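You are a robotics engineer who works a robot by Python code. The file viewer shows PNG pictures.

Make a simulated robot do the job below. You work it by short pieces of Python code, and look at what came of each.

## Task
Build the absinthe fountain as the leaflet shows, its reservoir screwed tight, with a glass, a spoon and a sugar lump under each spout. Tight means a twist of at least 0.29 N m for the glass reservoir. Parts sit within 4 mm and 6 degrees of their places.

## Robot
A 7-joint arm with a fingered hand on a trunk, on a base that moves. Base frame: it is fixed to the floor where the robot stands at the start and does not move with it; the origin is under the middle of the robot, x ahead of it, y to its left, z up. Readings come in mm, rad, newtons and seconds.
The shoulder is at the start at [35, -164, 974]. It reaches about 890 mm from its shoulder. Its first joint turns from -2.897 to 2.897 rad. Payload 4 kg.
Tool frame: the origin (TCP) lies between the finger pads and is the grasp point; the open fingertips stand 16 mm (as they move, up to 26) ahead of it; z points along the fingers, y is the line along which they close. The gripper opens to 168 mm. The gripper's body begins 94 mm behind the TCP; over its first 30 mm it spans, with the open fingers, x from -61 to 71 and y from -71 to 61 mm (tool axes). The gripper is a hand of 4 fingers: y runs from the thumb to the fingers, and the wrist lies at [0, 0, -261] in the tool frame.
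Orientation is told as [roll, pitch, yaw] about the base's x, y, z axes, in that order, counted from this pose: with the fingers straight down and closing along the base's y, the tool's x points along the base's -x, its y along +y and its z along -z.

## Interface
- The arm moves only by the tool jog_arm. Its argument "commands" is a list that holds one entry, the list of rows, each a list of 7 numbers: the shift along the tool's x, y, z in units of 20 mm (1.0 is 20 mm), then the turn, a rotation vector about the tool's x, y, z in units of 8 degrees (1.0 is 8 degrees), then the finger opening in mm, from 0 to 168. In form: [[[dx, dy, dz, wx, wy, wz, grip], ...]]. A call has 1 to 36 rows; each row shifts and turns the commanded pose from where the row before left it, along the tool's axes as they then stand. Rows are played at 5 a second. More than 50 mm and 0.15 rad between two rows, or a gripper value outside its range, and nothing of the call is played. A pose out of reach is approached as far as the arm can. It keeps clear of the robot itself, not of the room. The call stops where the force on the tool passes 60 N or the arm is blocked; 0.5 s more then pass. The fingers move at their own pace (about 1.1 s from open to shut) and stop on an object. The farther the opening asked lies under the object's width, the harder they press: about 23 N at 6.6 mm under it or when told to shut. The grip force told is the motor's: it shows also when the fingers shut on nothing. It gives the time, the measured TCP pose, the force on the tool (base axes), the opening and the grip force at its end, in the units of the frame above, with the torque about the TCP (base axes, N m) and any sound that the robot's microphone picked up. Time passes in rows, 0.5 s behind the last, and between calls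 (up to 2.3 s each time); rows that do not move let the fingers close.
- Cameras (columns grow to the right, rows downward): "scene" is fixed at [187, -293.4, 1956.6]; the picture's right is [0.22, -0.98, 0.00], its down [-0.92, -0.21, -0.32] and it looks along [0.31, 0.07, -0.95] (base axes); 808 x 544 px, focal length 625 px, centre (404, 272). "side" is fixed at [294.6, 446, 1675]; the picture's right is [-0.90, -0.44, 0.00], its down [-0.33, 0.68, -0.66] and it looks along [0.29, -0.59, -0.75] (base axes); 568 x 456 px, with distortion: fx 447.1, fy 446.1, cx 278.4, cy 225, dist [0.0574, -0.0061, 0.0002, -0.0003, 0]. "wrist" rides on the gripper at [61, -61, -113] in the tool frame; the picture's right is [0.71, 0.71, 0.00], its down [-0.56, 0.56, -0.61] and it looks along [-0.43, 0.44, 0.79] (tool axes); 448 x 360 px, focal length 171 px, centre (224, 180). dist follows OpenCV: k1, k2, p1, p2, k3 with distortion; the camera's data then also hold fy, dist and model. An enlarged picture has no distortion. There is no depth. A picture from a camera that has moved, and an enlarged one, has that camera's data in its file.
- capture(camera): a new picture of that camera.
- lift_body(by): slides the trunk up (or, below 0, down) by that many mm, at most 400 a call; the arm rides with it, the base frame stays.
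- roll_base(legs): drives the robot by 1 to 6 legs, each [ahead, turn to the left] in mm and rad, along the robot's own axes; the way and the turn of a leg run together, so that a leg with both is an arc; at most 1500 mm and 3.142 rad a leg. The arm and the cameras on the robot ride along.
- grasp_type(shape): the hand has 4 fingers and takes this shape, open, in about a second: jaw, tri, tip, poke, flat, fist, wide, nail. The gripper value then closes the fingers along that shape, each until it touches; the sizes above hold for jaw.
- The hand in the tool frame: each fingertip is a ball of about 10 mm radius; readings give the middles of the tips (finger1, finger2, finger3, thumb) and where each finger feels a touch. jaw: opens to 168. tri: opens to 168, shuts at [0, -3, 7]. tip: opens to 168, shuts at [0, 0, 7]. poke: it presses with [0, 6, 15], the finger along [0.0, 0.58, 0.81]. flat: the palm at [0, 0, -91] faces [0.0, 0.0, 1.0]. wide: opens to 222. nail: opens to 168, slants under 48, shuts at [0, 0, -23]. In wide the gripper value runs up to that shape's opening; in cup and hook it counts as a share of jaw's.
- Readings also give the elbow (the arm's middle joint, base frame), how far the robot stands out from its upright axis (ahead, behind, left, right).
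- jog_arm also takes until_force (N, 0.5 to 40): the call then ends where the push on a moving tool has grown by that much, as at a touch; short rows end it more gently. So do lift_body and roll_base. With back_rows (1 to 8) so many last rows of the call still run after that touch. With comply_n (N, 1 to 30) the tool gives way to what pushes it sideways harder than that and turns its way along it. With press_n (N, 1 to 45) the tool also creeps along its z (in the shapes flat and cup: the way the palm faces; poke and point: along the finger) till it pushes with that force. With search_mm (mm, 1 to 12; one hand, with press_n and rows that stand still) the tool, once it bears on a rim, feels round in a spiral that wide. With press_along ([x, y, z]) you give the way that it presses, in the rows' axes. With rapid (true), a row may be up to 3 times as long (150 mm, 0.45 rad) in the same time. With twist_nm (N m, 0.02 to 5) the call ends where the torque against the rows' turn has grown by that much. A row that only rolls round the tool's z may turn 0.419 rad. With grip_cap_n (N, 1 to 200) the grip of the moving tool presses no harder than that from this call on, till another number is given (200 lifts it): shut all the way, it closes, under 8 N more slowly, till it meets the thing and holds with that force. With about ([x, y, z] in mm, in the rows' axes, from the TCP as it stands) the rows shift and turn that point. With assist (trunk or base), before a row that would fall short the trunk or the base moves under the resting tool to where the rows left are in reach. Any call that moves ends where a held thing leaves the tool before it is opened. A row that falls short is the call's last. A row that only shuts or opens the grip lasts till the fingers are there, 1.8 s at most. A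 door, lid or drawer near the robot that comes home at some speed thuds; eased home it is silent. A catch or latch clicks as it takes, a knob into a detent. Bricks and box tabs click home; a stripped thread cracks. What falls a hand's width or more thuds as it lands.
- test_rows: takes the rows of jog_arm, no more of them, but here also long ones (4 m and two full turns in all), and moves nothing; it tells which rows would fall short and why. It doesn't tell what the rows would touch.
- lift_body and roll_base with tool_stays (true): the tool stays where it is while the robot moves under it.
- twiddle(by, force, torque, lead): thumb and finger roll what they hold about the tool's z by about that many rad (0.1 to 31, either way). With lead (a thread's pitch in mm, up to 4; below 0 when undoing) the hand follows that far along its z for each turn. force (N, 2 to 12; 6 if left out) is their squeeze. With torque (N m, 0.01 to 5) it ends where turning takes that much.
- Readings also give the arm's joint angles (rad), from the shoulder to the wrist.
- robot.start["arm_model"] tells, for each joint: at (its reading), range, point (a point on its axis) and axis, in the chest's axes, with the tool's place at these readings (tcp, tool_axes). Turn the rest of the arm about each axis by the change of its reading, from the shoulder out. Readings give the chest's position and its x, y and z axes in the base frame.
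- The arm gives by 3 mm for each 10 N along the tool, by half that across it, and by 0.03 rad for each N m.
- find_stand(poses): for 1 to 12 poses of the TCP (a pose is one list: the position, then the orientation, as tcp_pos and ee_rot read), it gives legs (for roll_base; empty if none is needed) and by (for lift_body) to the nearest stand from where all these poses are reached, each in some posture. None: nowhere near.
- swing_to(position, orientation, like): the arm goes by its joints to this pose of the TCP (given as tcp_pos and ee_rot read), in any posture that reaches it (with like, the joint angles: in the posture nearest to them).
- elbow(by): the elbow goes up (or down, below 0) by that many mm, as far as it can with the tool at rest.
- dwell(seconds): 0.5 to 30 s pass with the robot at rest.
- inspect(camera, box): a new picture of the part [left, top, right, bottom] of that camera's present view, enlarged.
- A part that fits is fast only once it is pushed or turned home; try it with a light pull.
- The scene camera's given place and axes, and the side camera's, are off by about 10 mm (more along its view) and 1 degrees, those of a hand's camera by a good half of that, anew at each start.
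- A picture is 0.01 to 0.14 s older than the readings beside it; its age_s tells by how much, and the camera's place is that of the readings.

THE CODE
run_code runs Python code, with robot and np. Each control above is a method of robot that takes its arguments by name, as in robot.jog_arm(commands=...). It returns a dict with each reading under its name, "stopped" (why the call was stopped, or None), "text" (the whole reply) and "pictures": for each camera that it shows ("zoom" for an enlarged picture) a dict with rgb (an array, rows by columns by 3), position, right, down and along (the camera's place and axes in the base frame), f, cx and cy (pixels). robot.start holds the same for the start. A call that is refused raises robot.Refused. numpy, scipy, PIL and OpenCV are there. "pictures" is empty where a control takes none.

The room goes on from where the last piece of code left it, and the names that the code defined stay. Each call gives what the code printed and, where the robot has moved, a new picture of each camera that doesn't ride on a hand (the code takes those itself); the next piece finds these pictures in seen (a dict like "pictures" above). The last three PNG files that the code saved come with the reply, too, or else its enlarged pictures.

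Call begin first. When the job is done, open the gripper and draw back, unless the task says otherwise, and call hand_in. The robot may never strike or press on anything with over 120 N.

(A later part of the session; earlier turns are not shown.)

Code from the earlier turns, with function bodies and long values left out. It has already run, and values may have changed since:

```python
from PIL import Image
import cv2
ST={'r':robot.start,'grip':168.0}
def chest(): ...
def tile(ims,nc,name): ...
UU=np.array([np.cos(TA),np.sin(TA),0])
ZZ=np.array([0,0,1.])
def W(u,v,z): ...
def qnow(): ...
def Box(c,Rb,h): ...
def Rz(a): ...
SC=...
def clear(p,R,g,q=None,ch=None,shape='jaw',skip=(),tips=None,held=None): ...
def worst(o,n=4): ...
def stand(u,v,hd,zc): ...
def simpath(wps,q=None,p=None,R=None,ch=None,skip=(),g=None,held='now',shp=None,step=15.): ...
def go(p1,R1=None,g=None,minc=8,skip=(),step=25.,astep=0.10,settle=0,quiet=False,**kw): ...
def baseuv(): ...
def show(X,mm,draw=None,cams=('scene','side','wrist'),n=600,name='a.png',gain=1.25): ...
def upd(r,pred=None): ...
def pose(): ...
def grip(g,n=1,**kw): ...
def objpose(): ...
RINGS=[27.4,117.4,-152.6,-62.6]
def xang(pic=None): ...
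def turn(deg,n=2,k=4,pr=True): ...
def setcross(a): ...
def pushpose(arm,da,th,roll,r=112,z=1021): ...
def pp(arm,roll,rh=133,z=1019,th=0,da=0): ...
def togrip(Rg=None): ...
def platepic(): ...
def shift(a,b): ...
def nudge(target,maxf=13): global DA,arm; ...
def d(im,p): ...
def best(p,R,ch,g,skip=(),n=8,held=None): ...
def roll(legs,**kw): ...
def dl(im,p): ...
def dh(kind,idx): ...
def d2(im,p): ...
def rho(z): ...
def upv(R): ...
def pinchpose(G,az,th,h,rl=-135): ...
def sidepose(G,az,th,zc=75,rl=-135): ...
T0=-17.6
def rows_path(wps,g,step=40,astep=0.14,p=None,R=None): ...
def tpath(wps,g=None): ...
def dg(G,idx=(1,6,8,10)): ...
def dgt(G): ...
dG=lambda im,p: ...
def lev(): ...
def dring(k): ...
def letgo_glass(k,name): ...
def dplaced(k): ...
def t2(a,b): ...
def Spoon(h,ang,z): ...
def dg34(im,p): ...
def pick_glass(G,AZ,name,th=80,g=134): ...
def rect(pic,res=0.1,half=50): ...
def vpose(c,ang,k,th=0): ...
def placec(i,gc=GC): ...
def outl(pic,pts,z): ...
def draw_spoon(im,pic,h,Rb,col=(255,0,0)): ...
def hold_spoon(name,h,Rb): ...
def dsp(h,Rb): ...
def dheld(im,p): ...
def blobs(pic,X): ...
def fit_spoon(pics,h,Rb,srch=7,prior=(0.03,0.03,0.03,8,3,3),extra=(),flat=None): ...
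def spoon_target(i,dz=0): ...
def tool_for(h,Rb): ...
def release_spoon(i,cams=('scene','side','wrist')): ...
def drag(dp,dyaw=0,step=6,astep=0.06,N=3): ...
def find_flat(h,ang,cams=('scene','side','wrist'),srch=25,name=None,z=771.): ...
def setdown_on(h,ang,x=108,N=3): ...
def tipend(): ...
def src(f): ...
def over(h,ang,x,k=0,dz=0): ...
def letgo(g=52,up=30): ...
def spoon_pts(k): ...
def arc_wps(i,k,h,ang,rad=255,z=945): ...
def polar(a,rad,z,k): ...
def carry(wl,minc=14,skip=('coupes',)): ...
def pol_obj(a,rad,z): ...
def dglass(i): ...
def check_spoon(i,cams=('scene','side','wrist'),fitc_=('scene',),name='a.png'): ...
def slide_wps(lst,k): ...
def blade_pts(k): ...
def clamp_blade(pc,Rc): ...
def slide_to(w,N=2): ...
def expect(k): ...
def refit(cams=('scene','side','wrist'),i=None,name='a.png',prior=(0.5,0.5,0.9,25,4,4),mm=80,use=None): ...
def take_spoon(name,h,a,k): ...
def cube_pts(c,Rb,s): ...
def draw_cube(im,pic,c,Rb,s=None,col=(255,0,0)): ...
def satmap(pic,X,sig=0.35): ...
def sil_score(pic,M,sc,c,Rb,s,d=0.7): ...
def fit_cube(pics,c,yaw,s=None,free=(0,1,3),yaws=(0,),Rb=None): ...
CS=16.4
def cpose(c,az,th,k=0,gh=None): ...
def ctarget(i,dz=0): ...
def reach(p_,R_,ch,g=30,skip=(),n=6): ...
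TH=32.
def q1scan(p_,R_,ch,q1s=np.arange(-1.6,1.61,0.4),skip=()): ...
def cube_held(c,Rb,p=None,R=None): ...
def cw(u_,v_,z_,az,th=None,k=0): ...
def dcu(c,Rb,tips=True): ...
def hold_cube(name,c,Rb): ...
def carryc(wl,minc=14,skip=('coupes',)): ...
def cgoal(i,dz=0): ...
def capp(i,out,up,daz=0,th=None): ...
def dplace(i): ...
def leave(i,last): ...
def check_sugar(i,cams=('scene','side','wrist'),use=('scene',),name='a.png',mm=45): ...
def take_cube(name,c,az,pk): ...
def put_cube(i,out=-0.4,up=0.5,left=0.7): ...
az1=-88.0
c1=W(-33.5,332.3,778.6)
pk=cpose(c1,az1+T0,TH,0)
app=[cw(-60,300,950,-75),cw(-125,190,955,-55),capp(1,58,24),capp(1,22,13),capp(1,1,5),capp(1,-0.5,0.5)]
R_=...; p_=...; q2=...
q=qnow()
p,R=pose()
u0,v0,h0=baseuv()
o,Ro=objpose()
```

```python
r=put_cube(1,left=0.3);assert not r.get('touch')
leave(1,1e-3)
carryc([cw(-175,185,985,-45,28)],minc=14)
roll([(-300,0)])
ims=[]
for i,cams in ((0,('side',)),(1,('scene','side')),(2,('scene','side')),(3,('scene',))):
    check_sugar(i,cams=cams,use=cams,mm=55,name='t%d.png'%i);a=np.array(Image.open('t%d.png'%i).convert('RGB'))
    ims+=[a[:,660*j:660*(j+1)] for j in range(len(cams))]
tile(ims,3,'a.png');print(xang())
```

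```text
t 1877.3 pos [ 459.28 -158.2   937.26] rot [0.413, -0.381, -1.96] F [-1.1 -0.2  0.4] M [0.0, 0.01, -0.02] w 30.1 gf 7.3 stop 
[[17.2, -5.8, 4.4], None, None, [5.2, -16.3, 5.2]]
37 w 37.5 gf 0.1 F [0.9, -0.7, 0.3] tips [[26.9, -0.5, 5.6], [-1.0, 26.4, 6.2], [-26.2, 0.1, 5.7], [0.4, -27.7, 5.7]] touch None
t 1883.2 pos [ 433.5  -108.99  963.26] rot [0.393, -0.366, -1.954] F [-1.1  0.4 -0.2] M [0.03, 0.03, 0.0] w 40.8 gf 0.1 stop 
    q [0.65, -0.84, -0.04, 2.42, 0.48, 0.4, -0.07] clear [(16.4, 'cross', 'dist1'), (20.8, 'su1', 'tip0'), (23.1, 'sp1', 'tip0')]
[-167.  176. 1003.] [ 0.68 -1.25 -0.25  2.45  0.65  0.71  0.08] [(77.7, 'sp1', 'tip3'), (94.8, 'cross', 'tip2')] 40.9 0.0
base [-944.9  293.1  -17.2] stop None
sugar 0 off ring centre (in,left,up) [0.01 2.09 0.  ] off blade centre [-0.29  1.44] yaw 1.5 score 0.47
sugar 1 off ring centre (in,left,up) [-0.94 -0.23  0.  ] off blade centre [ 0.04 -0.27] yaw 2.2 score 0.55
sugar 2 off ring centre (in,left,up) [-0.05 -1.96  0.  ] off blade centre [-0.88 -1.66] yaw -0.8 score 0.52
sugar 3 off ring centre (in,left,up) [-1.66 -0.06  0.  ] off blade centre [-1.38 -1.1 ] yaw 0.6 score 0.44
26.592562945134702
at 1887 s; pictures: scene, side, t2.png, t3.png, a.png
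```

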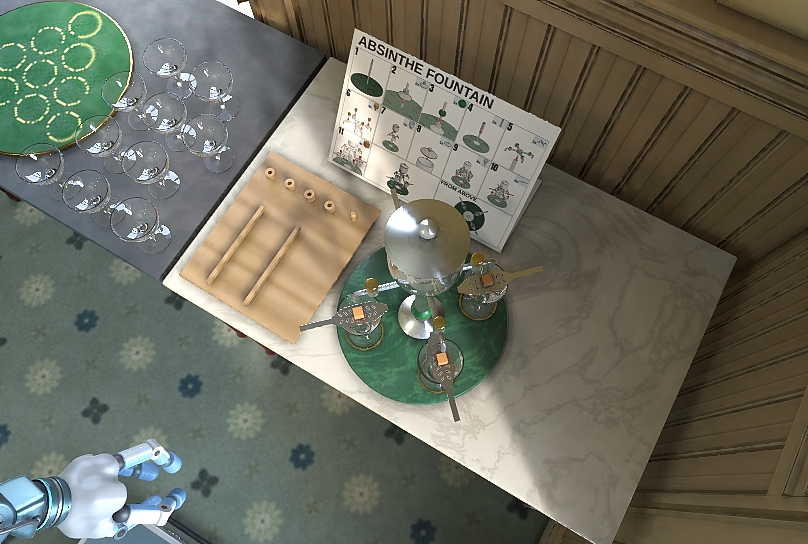

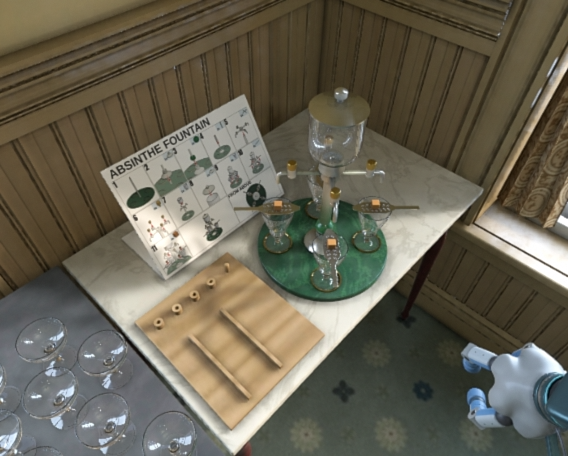

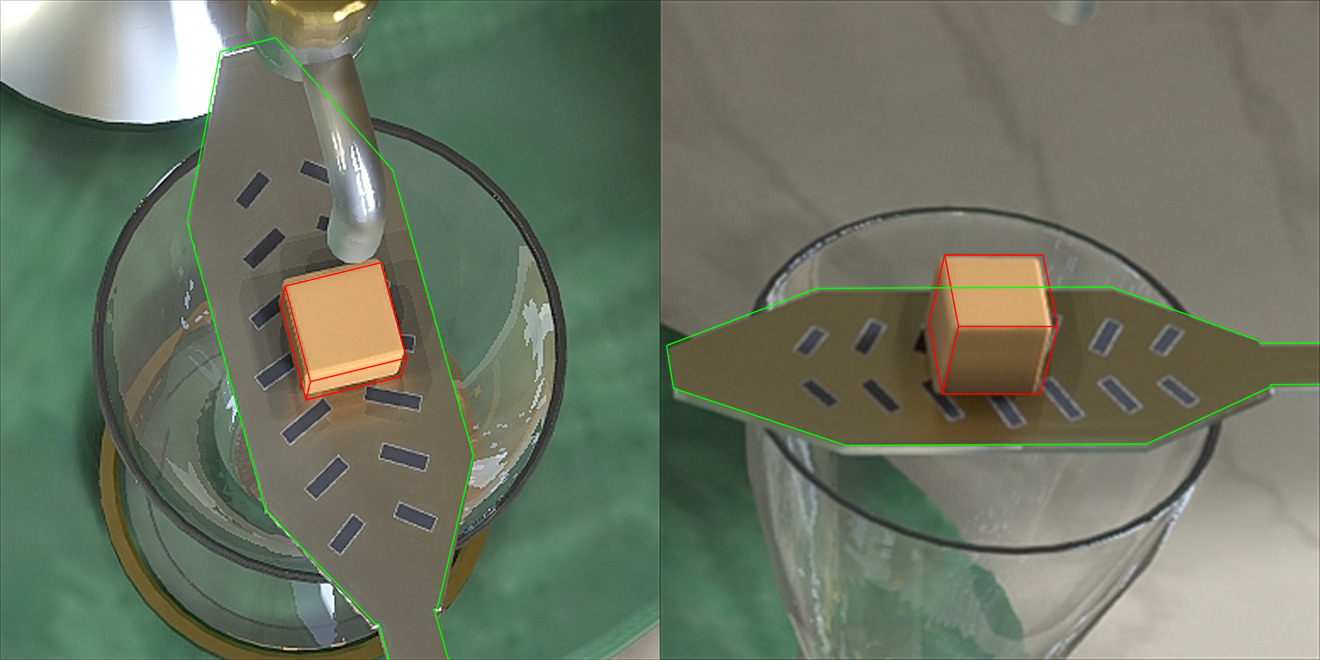

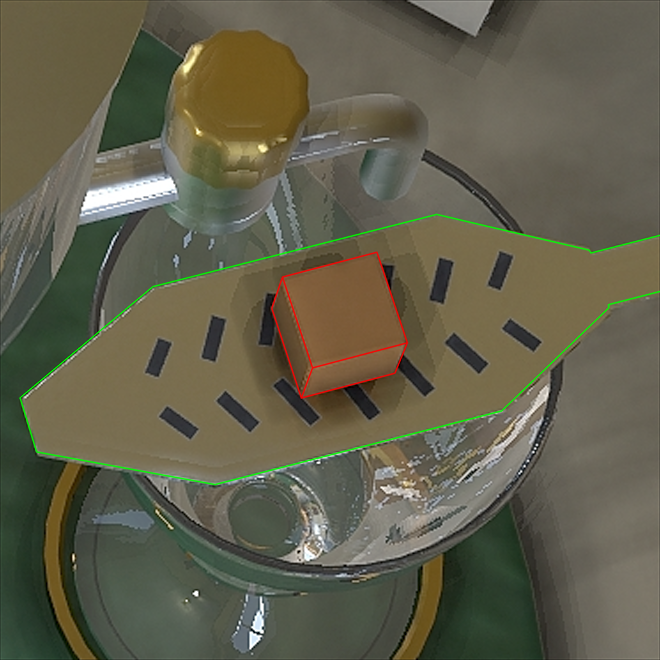

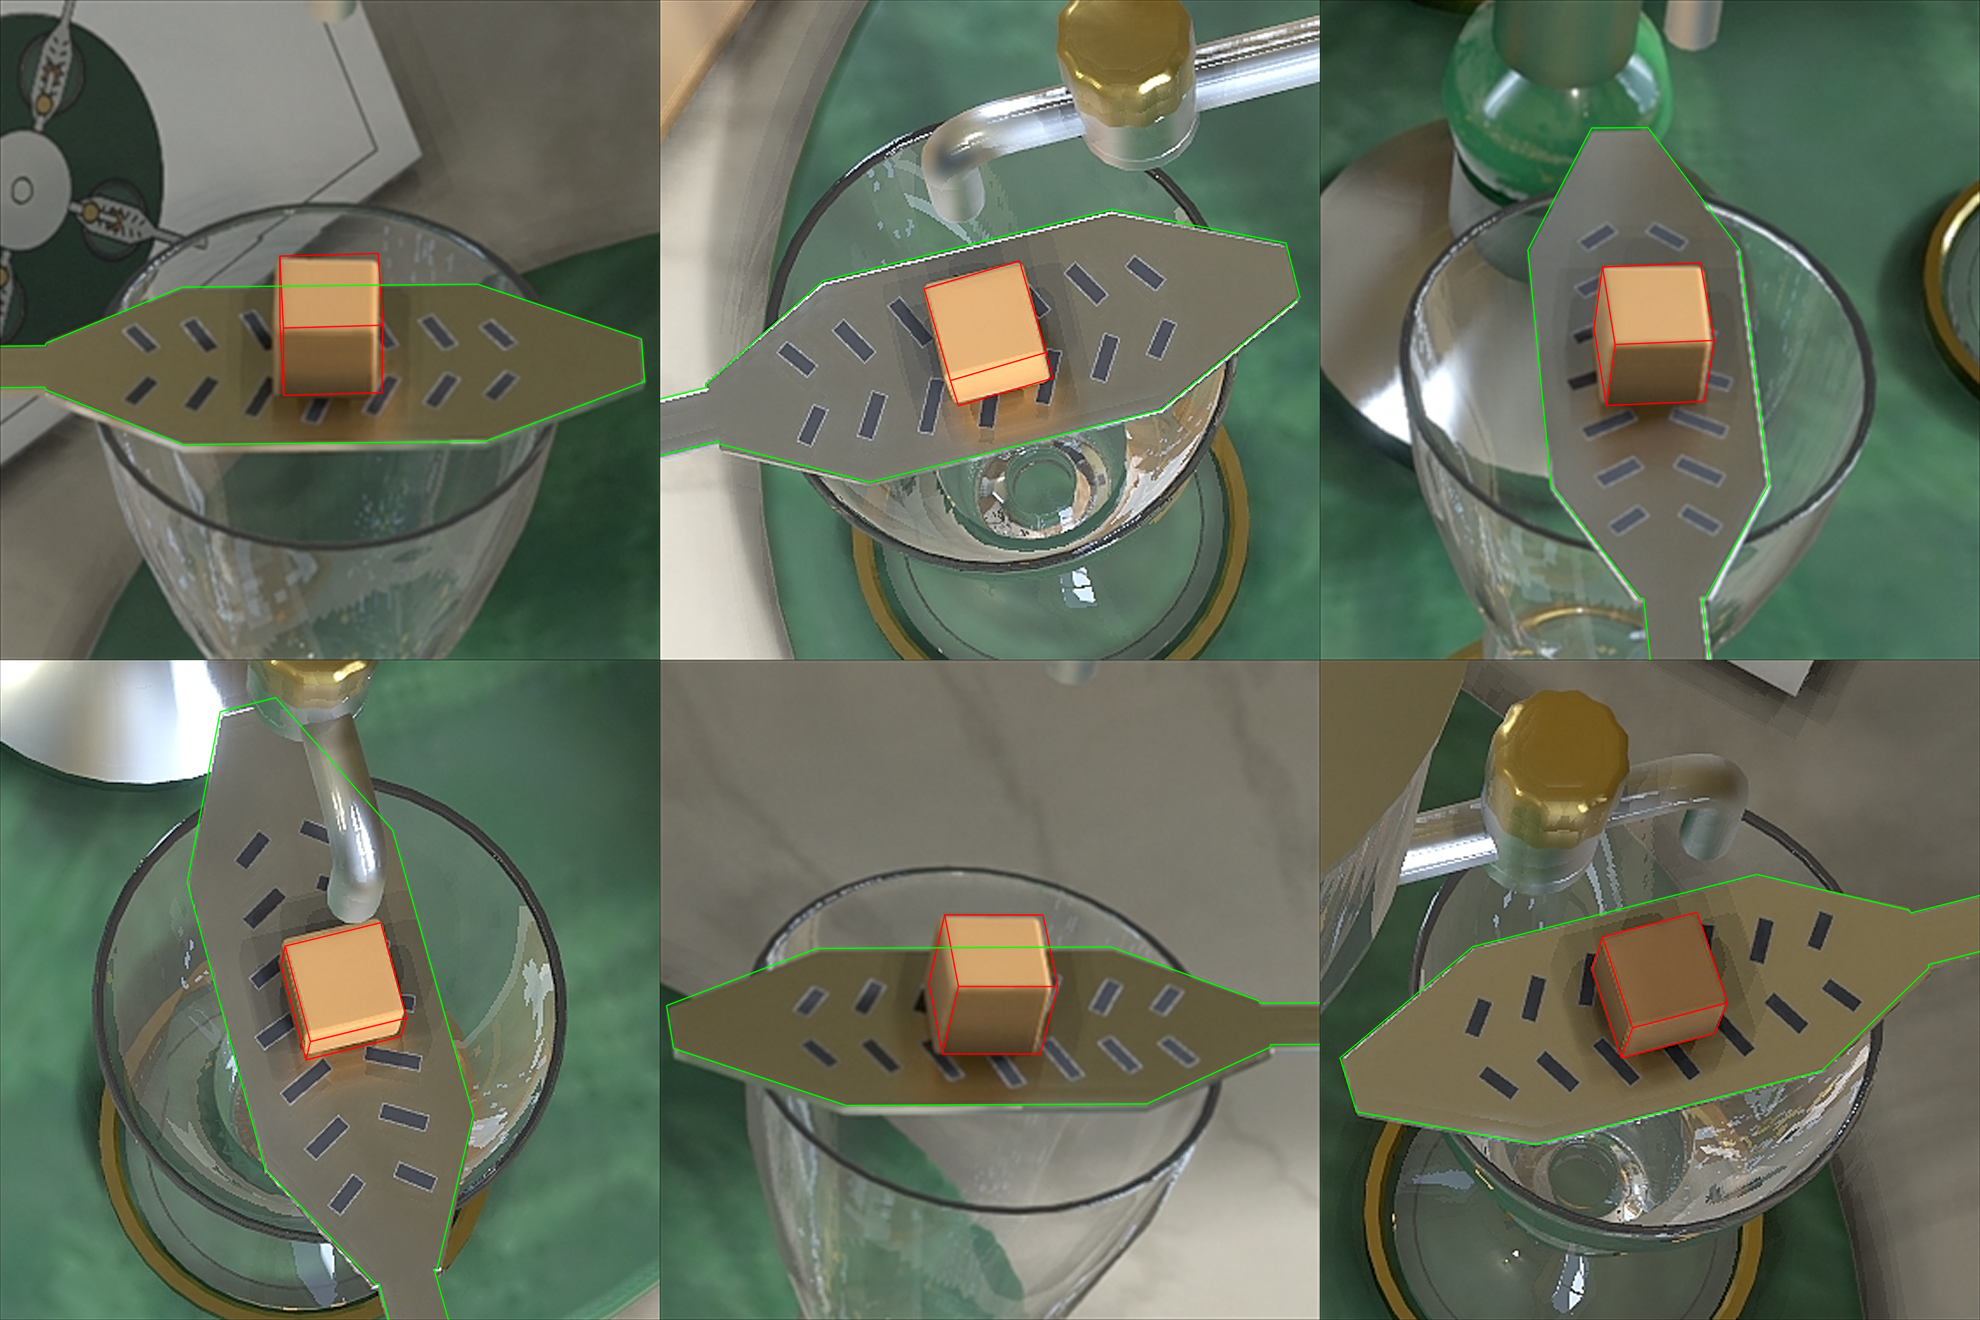

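```python
grip(100,5);r=upd(robot.dwell(seconds=10));print(r['text'][:200],xang())
a=robot.inspect(camera='side',box=[215,75,435,310])['pictures']['zoom']['rgb']
b=robot.inspect(camera='scene',box=[325,20,565,255])['pictures']['zoom']['rgb']
c=robot.inspect(camera='side',box=[95,90,285,285])['pictures']['zoom']['rgb']
d=robot.inspect(camera='scene',box=[290,180,555,430])['pictures']['zoom']['rgb']
def up(im,h=900): return cv2.resize(im,(int(im.shape[1]*h/im.shape[0]),h),interpolation=cv2.INTER_CUBIC)
Image.fromarray(np.hstack([up(a),up(d)])).save('a.png');Image.fromarray(np.hstack([up(b),up(c)])).save('b.png')
for i,cams in ((0,('side',)),(1,('scene','side')),(2,('scene','side')),(3,('scene',))):
    check_spoon(i,cams=cams,fitc_=cams,name=None)
Image.fromarray(np.hstack([up(a),up(d)])).save('a.png')
```

```text
time_s: 1899.0
tcp_pos: [116.5, 59.5, 1003.5]
ee_rot: [0.364, -0.34, -1.938]
force: [-0.6, -0.9, 0.6]
mean force: [0.03, -0.02, 0.05]
moment: [0.01, 0.03, -0.01]
grip_width: 99.8
grip_force: 0.0
shape 26.52845910237058
slots [12] rms 0.26 shift [ 0.01 -0.92 -0.  ] roll,pitch(+down),yaw [-0.01 -0.    0.28]
blade centre off (along,left,up) [0.41 1.22 0.  ] angles [-0.01 -0.    0.28]
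slots [11, 9] rms 0.30 shift [-0.11  0.98 -0.  ] roll,pitch(+down),yaw [-0.02  0.07 -0.2 ]
blade centre off (along,left,up) [-0.93  0.06 -0.1 ] angles [-0.02  0.07 -0.2 ]
slots [11, 12] rms 0.38 shift [0.86 0.28 0.01] roll,pitch(+down),yaw [ 0.01 -0.11  0.  ]
blade centre off (along,left,up) [ 0.9  -0.14  0.18] angles [ 0.01 -0.11  0.  ]
slots [12] rms 0.27 shift [-0.65 -0.66 -0.  ] roll,pitch(+down),yaw [ 0.   -0.02  0.2 ]
blade centre off (along,left,up) [-0.29  1.17  0.03] angles [ 0.   -0.02  0.2 ]
at 1899 s; pictures: scene, side
```

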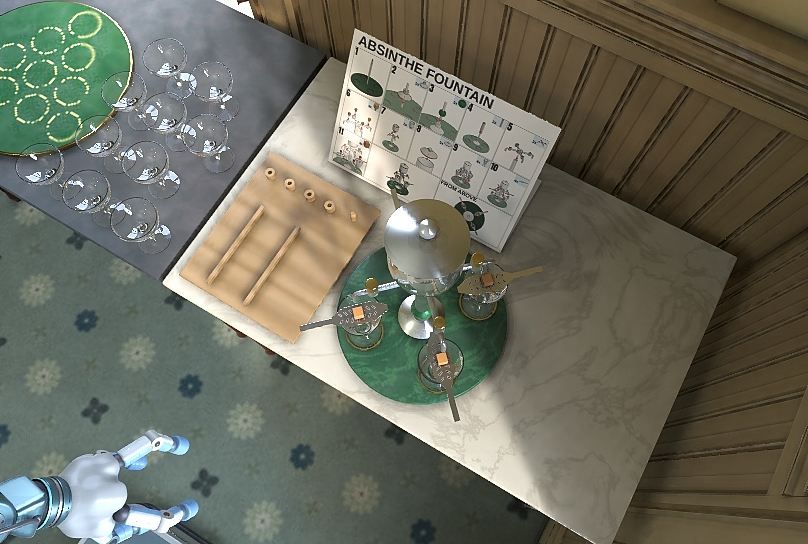

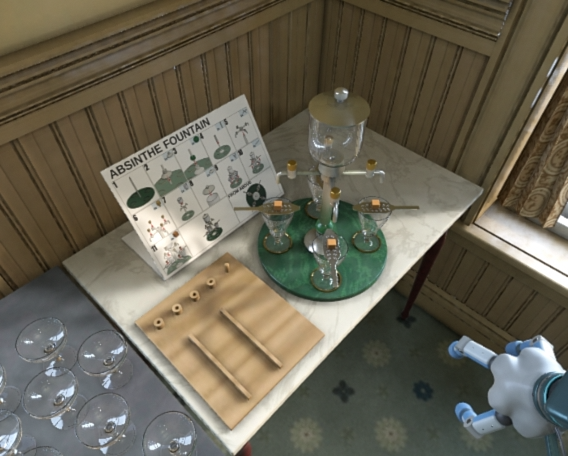

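View a.png

```text
The path a.png is not an absolute path, it should start with `/`. Maybe you meant /a.png?
```

```python
print([round(xang(),2) for _ in range(4)])
Image.fromarray(np.hstack([up(a),up(d)])).save('final1.png');Image.fromarray(np.hstack([up(b),up(c)])).save('final2.png')
```

```text
[26.53, 26.53, 26.53, 26.53]
at 1899 s; pictures: none, as the robot has not moved
```

```python
robot.inspect(camera='side',box=[215,75,435,310]);robot.inspect(camera='scene',box=[290,180,555,430]);robot.inspect(camera='side',box=[140,150,290,285]);print('ok')
```

```text
ok
at 1899 s; pictures: 2856_zoom.png, 2857_zoom.png, 2858_zoom.png
```

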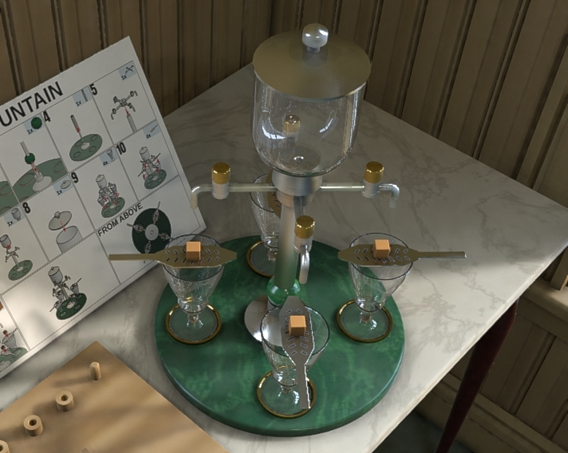

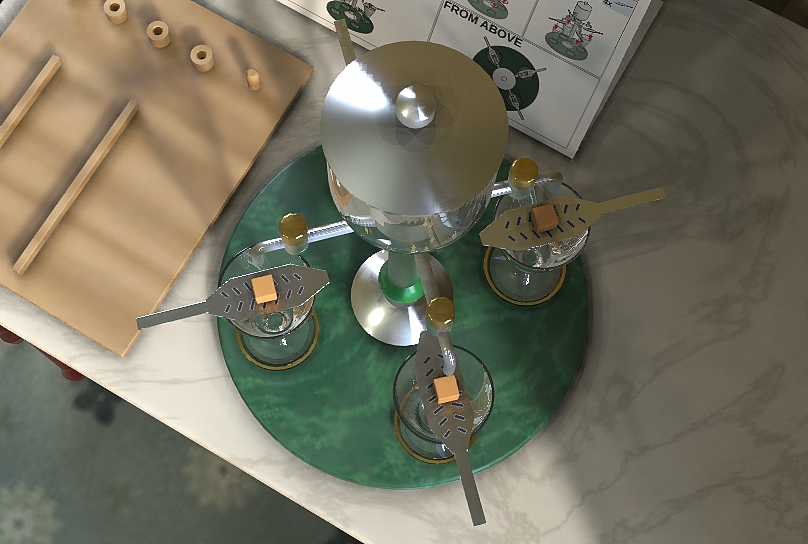

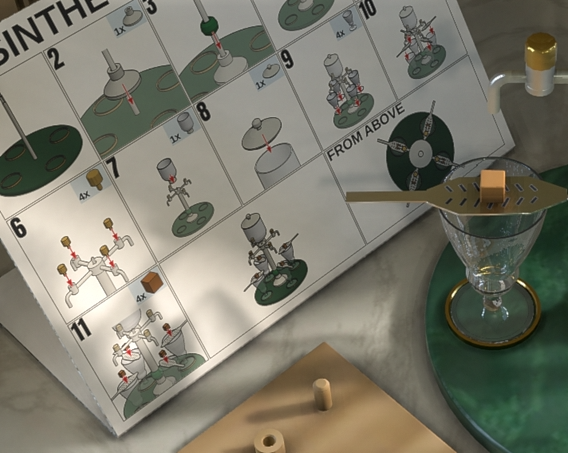

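Request:
hand_in()

```text
Handed in.
```

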